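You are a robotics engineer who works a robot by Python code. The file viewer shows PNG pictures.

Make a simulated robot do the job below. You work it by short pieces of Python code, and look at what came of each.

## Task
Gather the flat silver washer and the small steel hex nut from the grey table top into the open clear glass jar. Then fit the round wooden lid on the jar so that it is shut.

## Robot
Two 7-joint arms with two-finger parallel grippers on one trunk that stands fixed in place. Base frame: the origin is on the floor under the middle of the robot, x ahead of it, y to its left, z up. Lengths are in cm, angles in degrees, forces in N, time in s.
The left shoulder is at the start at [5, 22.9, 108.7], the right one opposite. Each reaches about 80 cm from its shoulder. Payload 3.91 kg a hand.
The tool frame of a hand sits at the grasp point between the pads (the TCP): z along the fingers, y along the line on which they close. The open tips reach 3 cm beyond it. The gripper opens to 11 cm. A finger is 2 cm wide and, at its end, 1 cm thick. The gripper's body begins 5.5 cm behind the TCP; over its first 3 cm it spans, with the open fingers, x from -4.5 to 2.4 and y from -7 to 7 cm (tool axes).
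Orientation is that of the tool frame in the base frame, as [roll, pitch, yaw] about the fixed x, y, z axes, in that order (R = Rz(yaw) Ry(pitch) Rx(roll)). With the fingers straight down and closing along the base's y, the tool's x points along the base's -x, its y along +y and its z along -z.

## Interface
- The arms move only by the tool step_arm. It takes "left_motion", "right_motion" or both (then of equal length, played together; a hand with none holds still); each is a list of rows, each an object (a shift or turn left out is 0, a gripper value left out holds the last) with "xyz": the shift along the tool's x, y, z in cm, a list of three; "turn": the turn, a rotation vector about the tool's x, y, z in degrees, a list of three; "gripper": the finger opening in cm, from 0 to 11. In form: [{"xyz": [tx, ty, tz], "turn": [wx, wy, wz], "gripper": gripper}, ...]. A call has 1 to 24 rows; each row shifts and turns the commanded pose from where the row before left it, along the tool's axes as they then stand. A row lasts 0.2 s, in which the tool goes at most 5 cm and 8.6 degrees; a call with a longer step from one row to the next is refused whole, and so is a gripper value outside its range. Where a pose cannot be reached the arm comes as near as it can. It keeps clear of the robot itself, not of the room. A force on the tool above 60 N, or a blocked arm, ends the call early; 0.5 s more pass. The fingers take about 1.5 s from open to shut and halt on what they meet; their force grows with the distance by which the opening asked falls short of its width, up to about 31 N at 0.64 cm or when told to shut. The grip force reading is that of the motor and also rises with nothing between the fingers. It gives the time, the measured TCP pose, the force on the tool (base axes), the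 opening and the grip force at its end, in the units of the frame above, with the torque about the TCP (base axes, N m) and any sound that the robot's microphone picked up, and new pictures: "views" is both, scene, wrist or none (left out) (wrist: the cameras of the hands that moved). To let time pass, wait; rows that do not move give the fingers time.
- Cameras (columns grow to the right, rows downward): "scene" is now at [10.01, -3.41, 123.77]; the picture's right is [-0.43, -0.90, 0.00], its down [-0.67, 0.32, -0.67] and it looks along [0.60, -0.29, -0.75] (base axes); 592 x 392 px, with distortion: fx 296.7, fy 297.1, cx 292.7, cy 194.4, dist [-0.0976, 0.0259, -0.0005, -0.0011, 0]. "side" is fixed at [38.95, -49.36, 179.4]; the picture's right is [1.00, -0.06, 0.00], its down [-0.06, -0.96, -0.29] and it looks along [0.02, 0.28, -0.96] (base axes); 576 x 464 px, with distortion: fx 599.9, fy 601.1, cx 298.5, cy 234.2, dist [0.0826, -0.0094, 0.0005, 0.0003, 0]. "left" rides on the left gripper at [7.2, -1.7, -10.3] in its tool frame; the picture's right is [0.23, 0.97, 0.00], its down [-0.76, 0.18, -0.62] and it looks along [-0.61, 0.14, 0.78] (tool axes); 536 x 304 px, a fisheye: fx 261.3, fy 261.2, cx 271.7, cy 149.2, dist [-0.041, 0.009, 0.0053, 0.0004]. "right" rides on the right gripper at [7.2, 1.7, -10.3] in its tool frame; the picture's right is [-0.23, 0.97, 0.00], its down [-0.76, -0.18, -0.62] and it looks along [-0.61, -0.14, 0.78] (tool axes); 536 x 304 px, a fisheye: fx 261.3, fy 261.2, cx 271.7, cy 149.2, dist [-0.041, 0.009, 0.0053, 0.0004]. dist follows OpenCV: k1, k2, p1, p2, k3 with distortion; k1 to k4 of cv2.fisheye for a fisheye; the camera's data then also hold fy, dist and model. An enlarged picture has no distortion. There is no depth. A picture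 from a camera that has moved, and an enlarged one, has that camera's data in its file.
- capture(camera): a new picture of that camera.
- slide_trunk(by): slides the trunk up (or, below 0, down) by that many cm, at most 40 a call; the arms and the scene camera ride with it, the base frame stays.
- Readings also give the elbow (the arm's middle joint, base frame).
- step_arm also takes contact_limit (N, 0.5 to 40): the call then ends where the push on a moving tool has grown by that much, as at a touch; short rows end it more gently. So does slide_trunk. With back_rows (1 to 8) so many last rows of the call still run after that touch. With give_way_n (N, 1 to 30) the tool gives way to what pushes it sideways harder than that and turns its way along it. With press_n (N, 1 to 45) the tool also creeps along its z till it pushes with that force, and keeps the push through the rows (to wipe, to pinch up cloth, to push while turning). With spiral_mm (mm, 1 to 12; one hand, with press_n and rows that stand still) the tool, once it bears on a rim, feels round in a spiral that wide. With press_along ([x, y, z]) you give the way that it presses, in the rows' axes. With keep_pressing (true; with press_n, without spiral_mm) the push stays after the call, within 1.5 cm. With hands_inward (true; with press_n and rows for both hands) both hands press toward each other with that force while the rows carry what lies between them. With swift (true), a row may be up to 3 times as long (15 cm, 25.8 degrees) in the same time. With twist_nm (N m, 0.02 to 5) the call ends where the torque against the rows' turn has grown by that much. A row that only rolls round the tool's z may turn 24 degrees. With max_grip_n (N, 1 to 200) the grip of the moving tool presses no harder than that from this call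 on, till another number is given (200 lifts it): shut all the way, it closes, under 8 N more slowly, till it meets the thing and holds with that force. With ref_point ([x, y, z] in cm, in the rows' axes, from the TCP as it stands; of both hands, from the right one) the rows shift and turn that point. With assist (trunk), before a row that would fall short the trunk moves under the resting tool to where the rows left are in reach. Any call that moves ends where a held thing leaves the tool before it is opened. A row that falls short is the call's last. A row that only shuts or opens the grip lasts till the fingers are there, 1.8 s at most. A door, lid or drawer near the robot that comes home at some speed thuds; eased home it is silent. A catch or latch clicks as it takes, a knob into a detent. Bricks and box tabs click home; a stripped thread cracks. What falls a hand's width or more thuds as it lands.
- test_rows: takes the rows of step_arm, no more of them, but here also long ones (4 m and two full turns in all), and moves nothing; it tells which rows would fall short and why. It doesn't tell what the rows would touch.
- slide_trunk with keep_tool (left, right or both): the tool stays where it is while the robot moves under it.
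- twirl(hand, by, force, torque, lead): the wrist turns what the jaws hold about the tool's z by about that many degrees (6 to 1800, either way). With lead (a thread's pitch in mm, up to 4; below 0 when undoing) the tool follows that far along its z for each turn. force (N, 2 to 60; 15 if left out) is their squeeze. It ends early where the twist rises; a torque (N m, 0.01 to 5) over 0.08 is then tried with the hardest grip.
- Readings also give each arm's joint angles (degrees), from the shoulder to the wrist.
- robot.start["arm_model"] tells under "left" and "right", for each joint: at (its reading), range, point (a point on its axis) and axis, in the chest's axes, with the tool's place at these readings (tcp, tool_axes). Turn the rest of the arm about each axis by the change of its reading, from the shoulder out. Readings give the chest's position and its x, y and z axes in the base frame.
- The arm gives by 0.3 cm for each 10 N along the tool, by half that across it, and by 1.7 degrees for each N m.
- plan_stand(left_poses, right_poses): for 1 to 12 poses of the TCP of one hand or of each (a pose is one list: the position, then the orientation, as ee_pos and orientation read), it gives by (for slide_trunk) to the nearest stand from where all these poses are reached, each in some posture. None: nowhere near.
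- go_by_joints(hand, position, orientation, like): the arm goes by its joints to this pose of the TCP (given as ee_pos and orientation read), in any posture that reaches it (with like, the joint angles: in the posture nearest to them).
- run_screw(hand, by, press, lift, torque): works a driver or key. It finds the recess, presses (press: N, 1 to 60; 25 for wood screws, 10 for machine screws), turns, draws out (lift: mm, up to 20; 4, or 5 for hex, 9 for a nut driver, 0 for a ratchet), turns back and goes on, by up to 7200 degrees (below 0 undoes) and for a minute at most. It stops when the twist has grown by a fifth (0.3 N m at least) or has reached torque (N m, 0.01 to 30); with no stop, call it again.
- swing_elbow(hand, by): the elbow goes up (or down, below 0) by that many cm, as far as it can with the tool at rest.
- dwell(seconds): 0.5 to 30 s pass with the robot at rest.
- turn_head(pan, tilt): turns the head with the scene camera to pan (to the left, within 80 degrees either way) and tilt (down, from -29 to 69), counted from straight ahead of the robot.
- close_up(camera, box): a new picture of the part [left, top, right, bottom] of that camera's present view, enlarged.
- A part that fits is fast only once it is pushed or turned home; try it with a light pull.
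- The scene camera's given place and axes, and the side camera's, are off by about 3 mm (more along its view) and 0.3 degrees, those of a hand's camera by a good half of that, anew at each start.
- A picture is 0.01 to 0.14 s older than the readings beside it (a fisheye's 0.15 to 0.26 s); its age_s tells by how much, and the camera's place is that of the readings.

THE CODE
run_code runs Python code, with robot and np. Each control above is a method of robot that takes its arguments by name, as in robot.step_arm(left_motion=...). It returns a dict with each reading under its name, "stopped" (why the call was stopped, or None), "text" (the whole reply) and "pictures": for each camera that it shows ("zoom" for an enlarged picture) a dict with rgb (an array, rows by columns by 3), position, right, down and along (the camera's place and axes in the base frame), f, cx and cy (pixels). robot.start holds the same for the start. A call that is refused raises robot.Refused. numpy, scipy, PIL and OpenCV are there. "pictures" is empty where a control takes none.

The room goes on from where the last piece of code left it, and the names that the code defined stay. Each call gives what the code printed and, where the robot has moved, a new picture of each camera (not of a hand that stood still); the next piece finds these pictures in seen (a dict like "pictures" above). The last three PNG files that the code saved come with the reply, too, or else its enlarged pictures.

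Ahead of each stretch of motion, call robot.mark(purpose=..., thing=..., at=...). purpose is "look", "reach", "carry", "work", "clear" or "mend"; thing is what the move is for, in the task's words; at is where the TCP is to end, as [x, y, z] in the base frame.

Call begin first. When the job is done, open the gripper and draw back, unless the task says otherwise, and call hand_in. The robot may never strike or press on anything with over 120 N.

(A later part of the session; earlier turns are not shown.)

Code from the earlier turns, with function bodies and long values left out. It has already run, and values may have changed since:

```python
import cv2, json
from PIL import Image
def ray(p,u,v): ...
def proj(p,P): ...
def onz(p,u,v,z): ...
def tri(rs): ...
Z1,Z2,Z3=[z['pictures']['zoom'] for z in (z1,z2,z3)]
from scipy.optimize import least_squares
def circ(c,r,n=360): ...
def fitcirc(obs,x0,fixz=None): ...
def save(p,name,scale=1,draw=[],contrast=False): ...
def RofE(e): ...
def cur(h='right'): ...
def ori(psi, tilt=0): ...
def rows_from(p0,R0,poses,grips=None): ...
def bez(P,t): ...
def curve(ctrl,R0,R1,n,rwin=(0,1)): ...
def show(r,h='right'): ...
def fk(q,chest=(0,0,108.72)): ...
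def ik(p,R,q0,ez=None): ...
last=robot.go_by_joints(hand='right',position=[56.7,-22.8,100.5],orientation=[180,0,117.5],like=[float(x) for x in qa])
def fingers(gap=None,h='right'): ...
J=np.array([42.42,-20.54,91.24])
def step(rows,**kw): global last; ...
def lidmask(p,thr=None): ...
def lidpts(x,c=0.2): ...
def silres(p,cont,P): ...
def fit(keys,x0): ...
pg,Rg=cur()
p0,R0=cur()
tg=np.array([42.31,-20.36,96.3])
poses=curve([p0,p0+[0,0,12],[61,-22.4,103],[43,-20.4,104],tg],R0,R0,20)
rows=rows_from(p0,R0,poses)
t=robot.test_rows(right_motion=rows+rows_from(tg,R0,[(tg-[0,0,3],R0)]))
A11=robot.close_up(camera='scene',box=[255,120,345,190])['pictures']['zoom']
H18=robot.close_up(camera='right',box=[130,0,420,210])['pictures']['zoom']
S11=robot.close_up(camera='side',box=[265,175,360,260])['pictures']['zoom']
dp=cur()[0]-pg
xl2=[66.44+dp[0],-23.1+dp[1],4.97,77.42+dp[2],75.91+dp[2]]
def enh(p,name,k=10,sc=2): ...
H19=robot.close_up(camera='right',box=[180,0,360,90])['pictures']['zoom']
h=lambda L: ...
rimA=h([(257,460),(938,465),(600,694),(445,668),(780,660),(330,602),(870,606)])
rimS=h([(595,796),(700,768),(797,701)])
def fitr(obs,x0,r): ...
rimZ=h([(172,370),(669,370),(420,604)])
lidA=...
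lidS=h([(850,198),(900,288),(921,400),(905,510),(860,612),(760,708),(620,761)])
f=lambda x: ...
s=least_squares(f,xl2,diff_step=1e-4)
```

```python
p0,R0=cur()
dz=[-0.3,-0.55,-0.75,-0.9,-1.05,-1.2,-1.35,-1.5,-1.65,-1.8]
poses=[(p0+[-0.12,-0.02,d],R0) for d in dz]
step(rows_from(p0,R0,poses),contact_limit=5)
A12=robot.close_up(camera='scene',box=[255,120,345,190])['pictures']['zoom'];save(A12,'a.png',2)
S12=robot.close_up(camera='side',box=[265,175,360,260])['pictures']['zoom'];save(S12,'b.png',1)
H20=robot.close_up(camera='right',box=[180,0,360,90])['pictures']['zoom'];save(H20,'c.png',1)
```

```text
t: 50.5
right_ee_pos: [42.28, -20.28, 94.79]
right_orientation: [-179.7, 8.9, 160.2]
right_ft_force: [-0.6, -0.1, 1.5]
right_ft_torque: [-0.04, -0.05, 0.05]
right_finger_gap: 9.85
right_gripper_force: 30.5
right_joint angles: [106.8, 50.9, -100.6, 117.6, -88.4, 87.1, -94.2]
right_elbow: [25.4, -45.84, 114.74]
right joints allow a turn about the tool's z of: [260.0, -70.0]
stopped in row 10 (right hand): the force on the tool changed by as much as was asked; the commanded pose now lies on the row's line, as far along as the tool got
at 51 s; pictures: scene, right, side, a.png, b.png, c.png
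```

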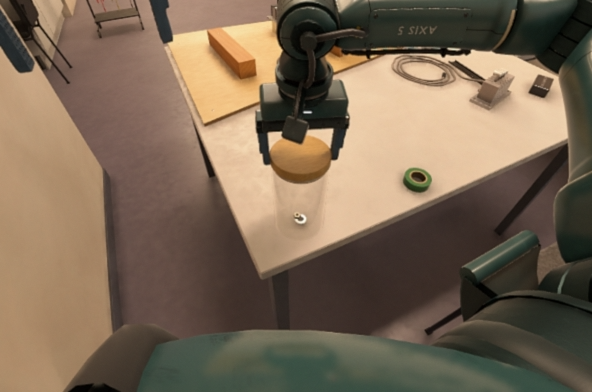

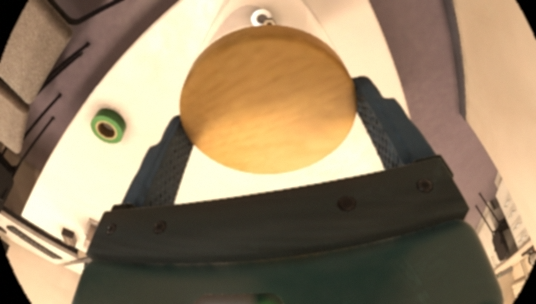

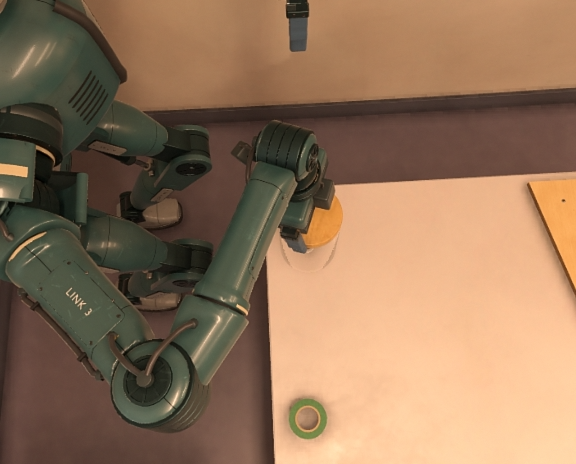

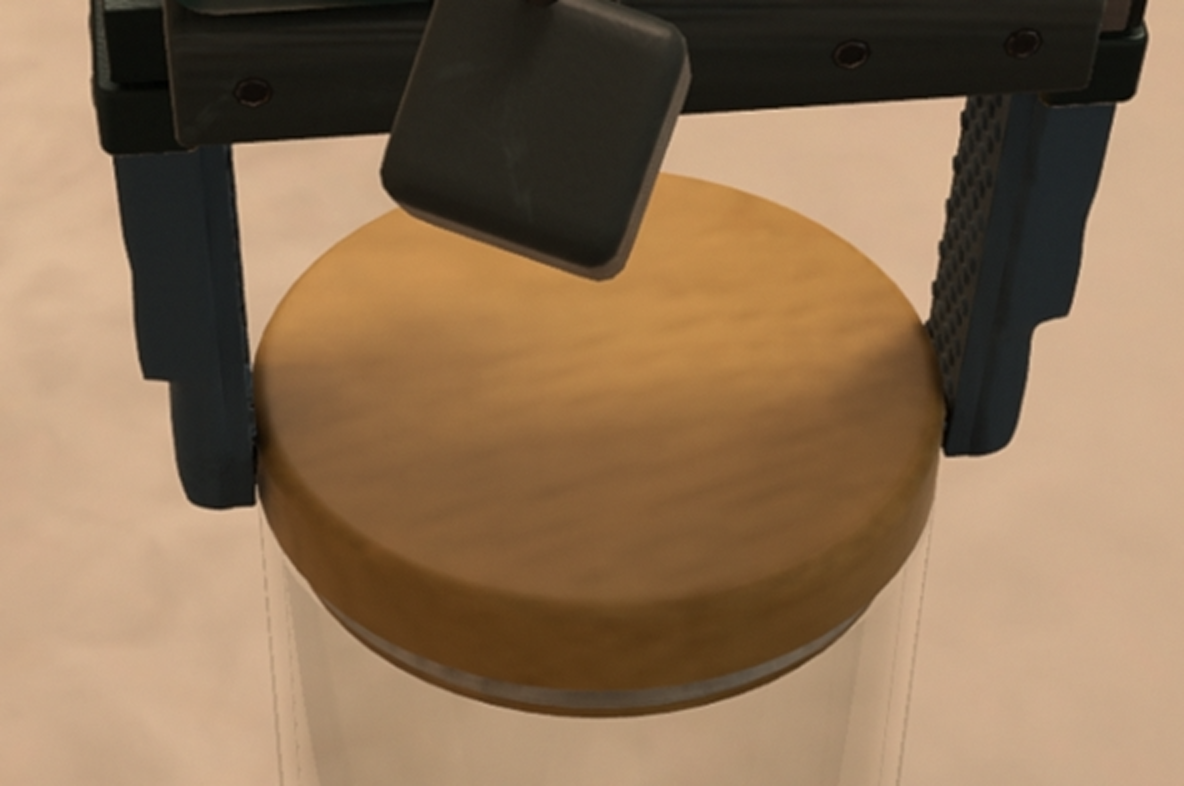

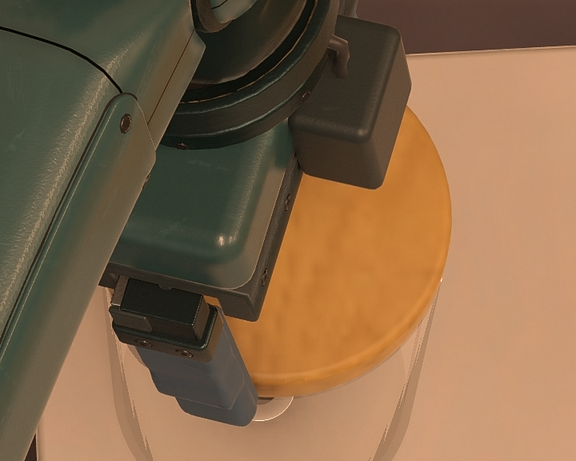

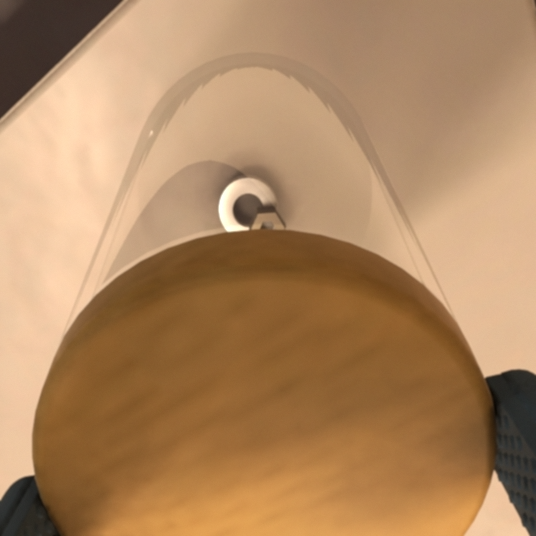

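```python
p0,R0=cur()
robot.mark(purpose='work',thing='round wooden lid',at=[42.3,-20.3,94.6])
dn=[float(x) for x in R0.inv().apply([0,0,-1])]
step([{'xyz':[0,0,0]}]*7,press_n=25,press_along=dn)
A13=robot.close_up(camera='scene',box=[255,120,345,190])['pictures']['zoom'];save(A13,'a.png',2)
S13=robot.close_up(camera='side',box=[265,175,360,260])['pictures']['zoom'];save(S13,'b.png',1)
H21=robot.close_up(camera='right',box=[180,0,360,90])['pictures']['zoom'];save(H21,'c.png',1)
```

```text
t: 52.1
right_ee_pos: [42.2, -20.27, 94.67]
right_orientation: [-179.7, 9.7, 160.2]
right_ft_force: [-0.5, -3.6, 24.9]
right_mean force: [-0.02, -3.31, 19.58]
right_ft_torque: [-0.26, 0.01, 0.04]
right_finger_gap: 9.85
right_gripper_force: 31.6
right_joint angles: [106.4, 50.9, -100.6, 118.0, -89.5, 86.9, -93.7]
right_elbow: [25.12, -45.82, 113.87]
right joints allow a turn about the tool's z of: [260.0, -70.0]
heard: snap
at 52 s; pictures: scene, side, a.png, b.png, c.png
```

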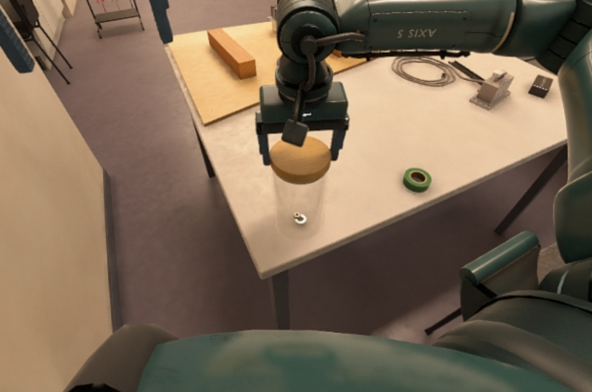

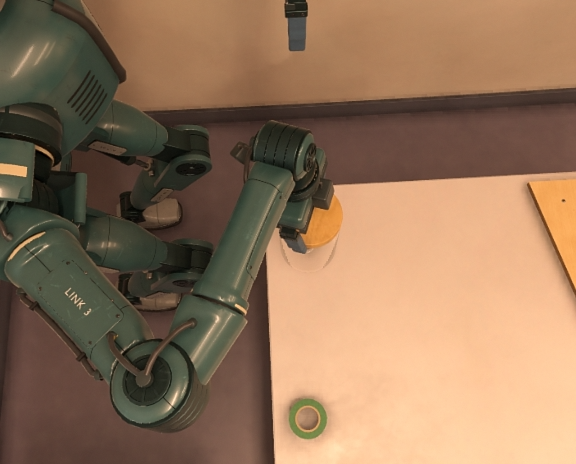

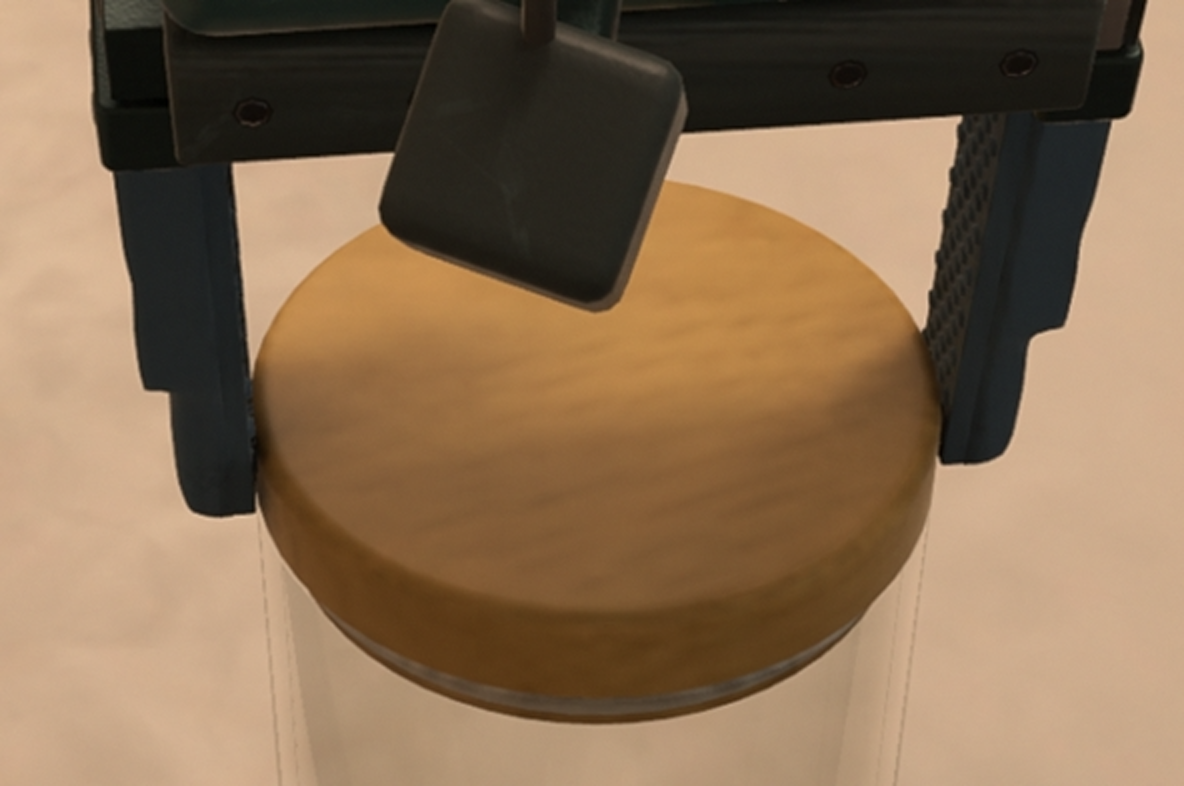

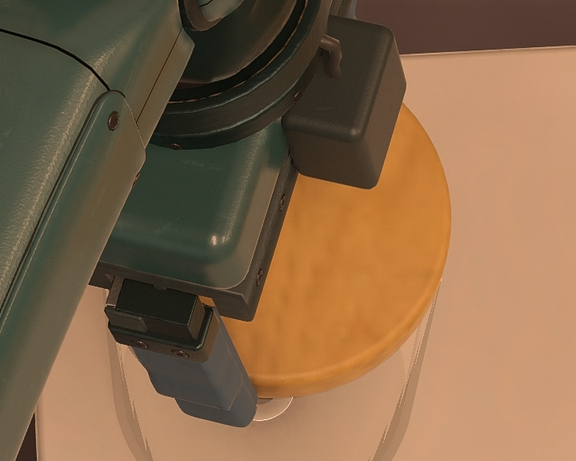

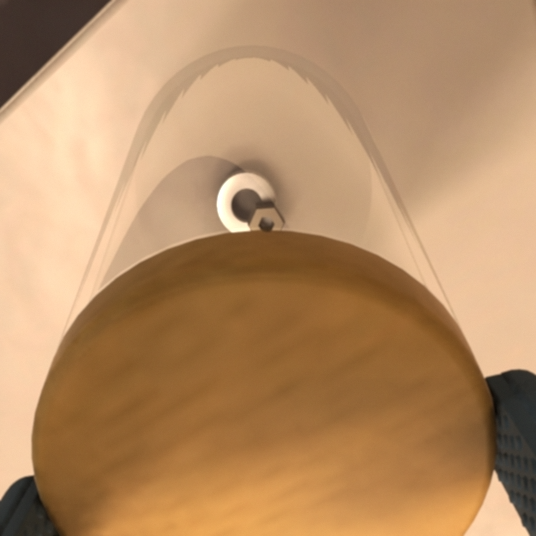

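```python
up=-np.array(dn)
robot.mark(purpose='work',thing='round wooden lid',at=[42.25,-20.3,95.05])
step([{'xyz':list(map(float,up*0.2))}]*2+[{'xyz':[0,0,0]}]*3)
A14=robot.close_up(camera='scene',box=[255,120,345,190])['pictures']['zoom'];save(A14,'a.png',2)
H22=robot.close_up(camera='right',box=[180,0,360,90])['pictures']['zoom'];save(H22,'c.png',1)
```

```text
t: 53.2
right_ee_pos: [42.2, -20.27, 94.67]
right_orientation: [-179.7, 9.7, 160.1]
right_ft_force: [1.2, -3.3, 14.1]
right_mean force: [0.4, -2.61, 14.4]
right_ft_torque: [-0.19, -0.01, 0.04]
right_finger_gap: 9.85
right_gripper_force: 31.2
right_joint angles: [106.4, 51.0, -100.4, 118.2, -89.6, 87.0, -93.6]
right_elbow: [25.12, -45.82, 113.87]
right joints allow a turn about the tool's z of: [260.0, -70.0]
at 53 s; pictures: scene, side, a.png, c.png
```

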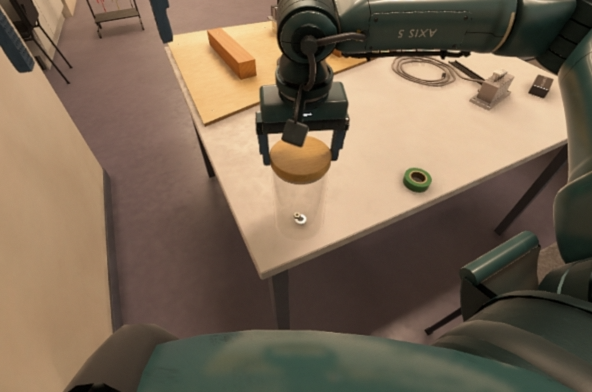

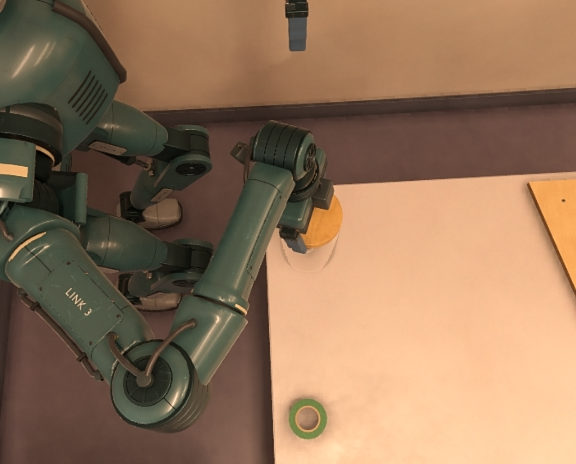

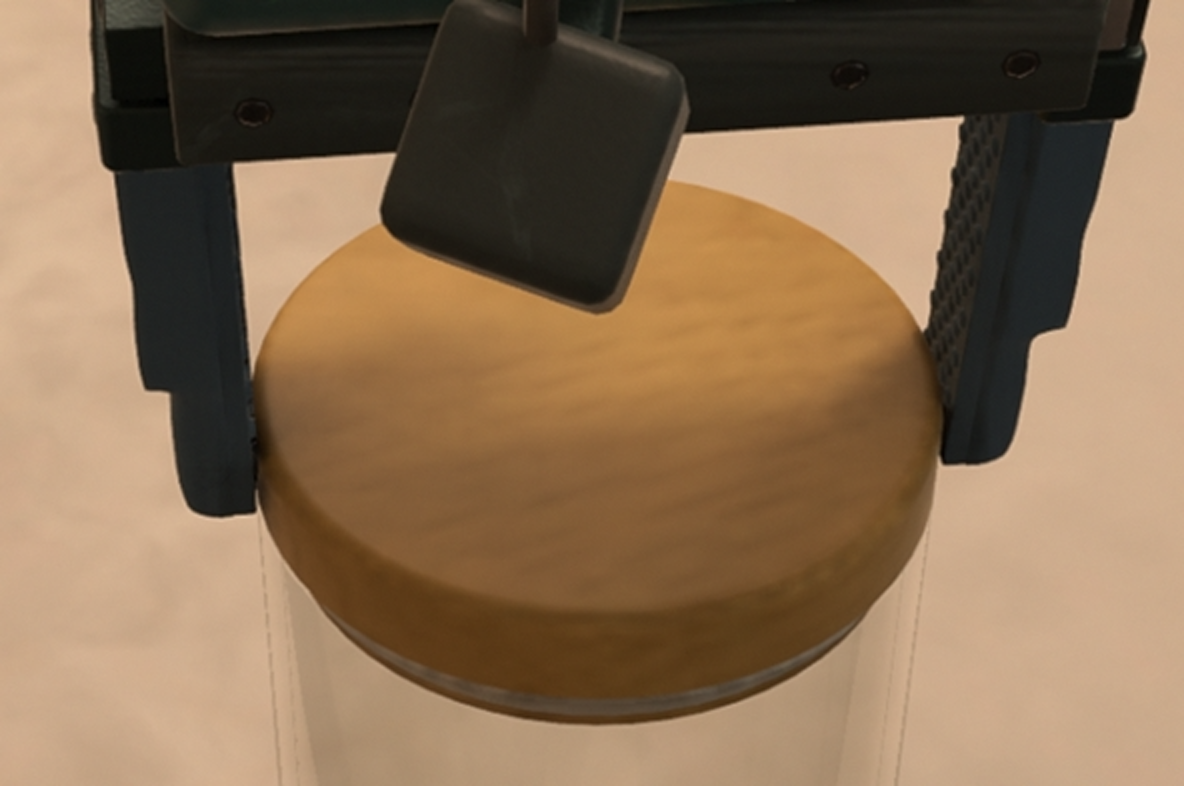

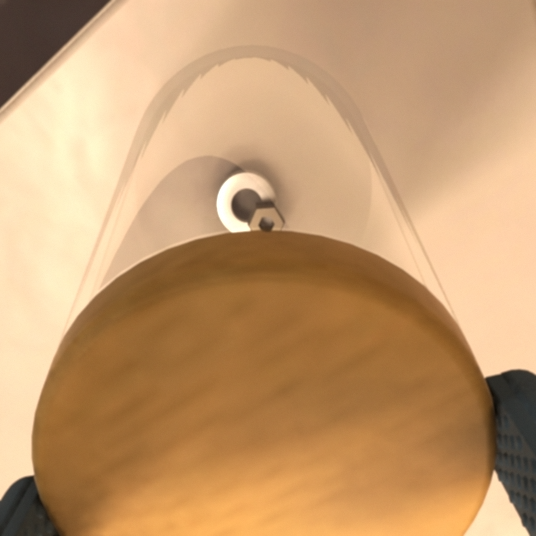

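```python
step([{'xyz':list(map(float,up*d))} for d in (.35,.3,.2)]+[{'xyz':[0,0,0]}]*3)
A15=robot.close_up(camera='scene',box=[240,120,370,245])['pictures']['zoom'];save(A15,'a.png',2,[circ([42.43,-20.51,74.9],5.0,60)])
H23=robot.close_up(camera='right',box=[180,0,360,90])['pictures']['zoom'];save(H23,'c.png',1)
```

```text
t: 54.5
right_ee_pos: [42.2, -20.29, 94.69]
right_orientation: [-179.7, 9.2, 160.1]
right_ft_force: [0.5, 0.8, -3.0]
right_mean force: [0.58, -0.07, -2.69]
right_ft_torque: [-0.02, -0.11, -0.01]
right_finger_gap: 9.85
right_gripper_force: 31.4
right_joint angles: [106.4, 51.0, -100.3, 118.0, -89.0, 87.1, -93.8]
right_elbow: [25.29, -45.76, 114.53]
right joints allow a turn about the tool's z of: [260.0, -70.0]
at 55 s; pictures: scene, side, a.png, c.png
```

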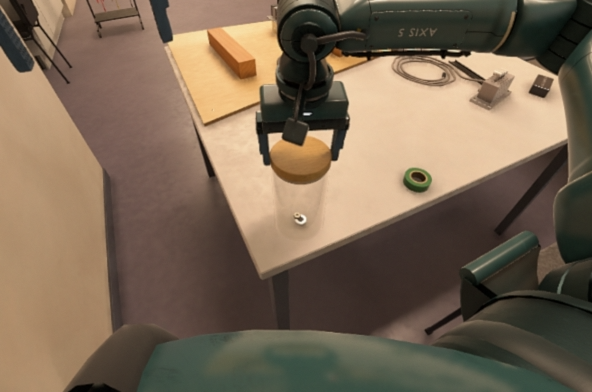

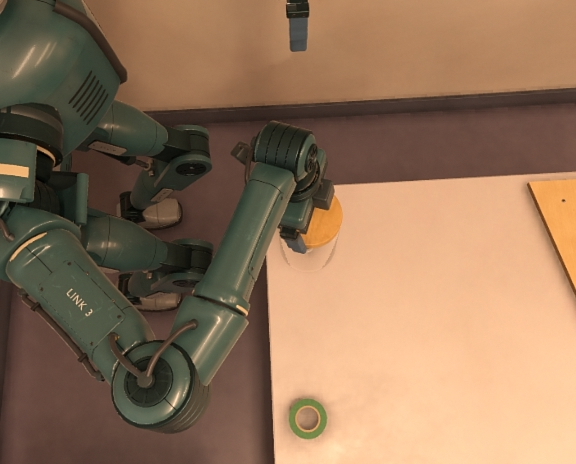

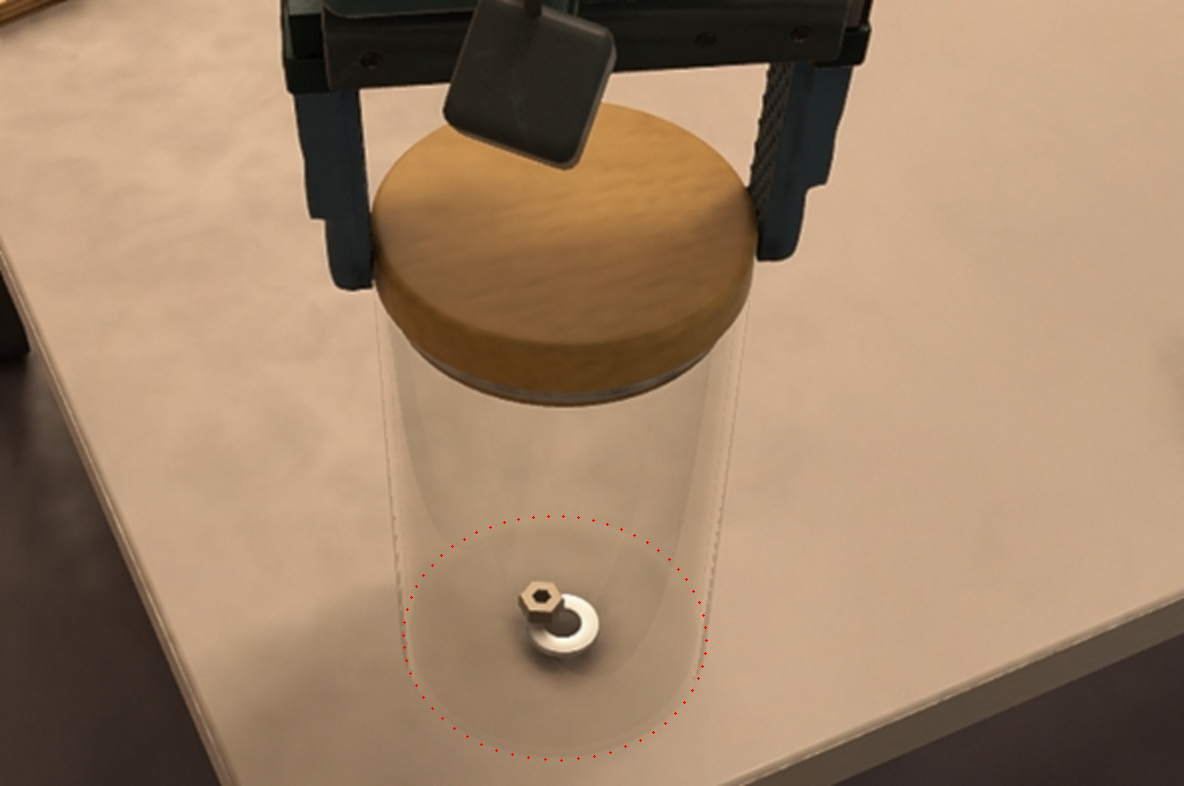

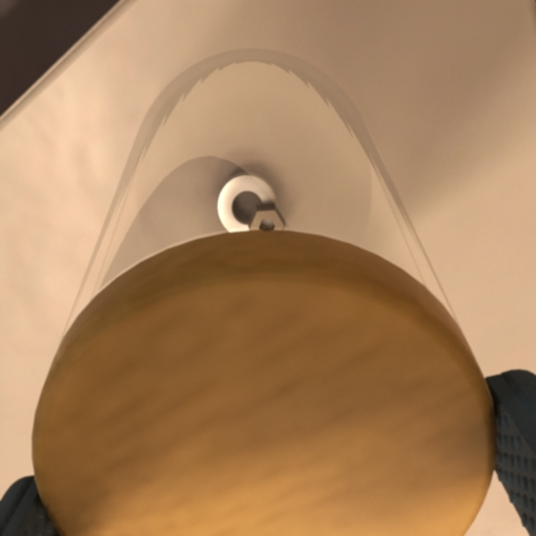

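```python
robot.mark(purpose='clear',thing='round wooden lid',at=[41,-27,109])
step([{'gripper':11}])
p0,R0=cur()
assert last['right_finger_gap']>10.7
rows=rows_from(p0,R0,curve([p0,p0+[0,0,7],p0+[0,0,12],[41,-27,109]],R0,R0,9))
t=robot.test_rows(right_motion=rows);print(t['text']);assert 'every row is in reach' in t['text']
step(rows)
A16=robot.close_up(camera='scene',box=[240,120,370,245])['pictures']['zoom'];save(A16,'a.png',2,[circ([42.43,-20.51,91.29],5.0,40)])
S16=robot.close_up(camera='side',box=[255,170,375,285])['pictures']['zoom'];save(S16,'b.png',1)
H24=robot.close_up(camera='right',box=[220,0,440,120])['pictures']['zoom'];save(H24,'c.png',1)
```

```text
t: 55.1
right_ee_pos: [42.29, -20.37, 94.85]
right_orientation: [-179.7, 9.4, 160.0]
right_ft_force: [0.6, -0.2, -0.1]
right_mean force: [0.0, -0.08, -0.98]
right_ft_torque: [0.03, 0.01, 0.01]
right_finger_gap: 11.01
right_gripper_force: 0.1
right_joint angles: [106.5, 51.0, -100.2, 117.9, -88.9, 87.2, -93.9]
right_elbow: [25.11, -45.64, 114.36]
right joints allow a turn about the tool's z of: [260.0, -70.0]
every row is in reach
t: 57.3
right_ee_pos: [40.88, -26.87, 109.11]
right_orientation: [-179.7, 9.2, 160.1]
right_ft_force: [-0.2, -0.4, -0.3]
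right_ft_torque: [-0.04, 0.01, -0.02]
right_finger_gap: 11.01
right_gripper_force: 0.0
right_joint angles: [120.2, 58.3, -90.5, 110.1, -74.9, 105.4, -107.2]
right_elbow: [20.53, -48.09, 117.77]
right joints allow a turn about the tool's z of: [280.0, -60.0]
at 57 s; pictures: scene, right, side, a.png, b.png, c.png
```

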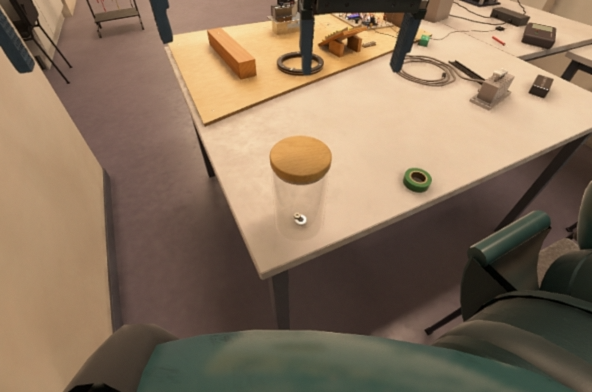

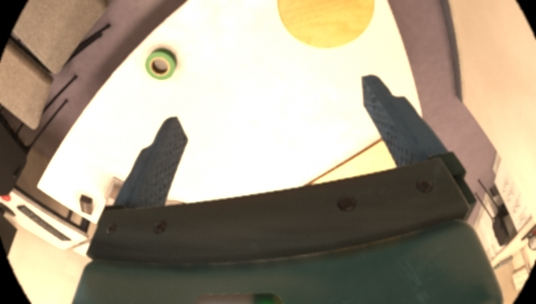

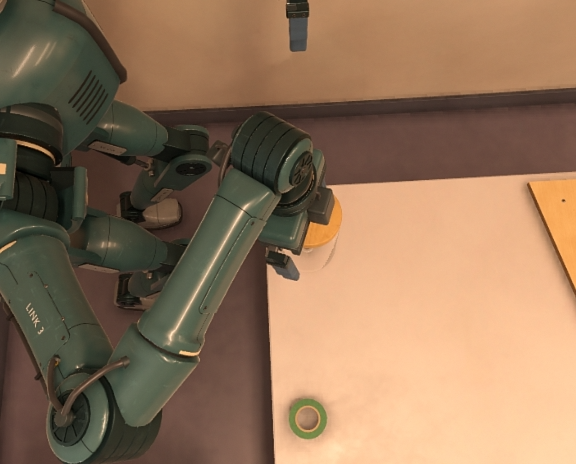

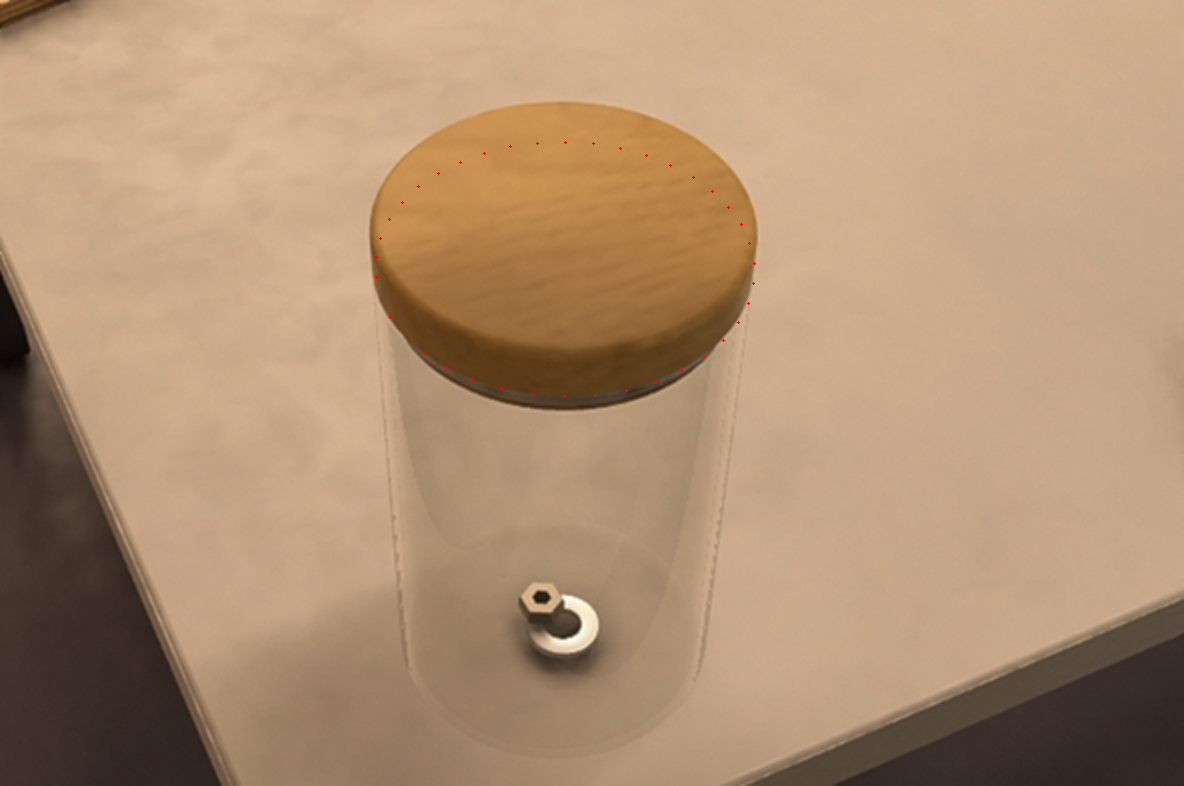

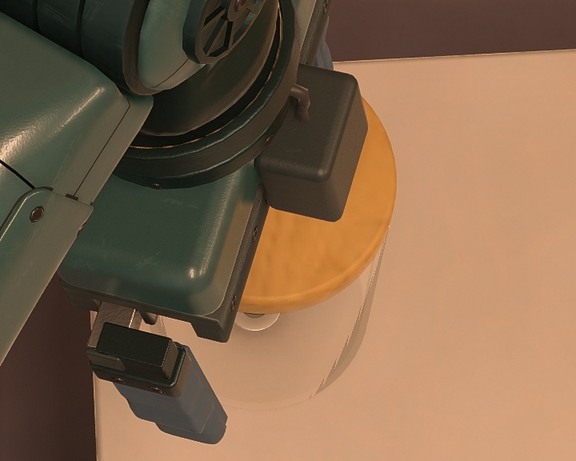

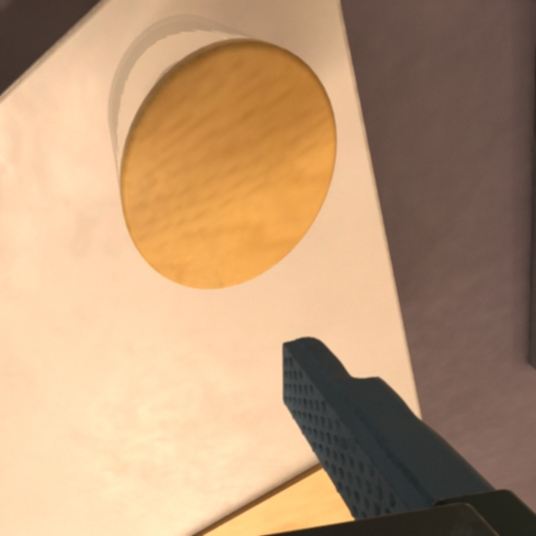

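Request:
hand_in()

```text
Handed in.
```

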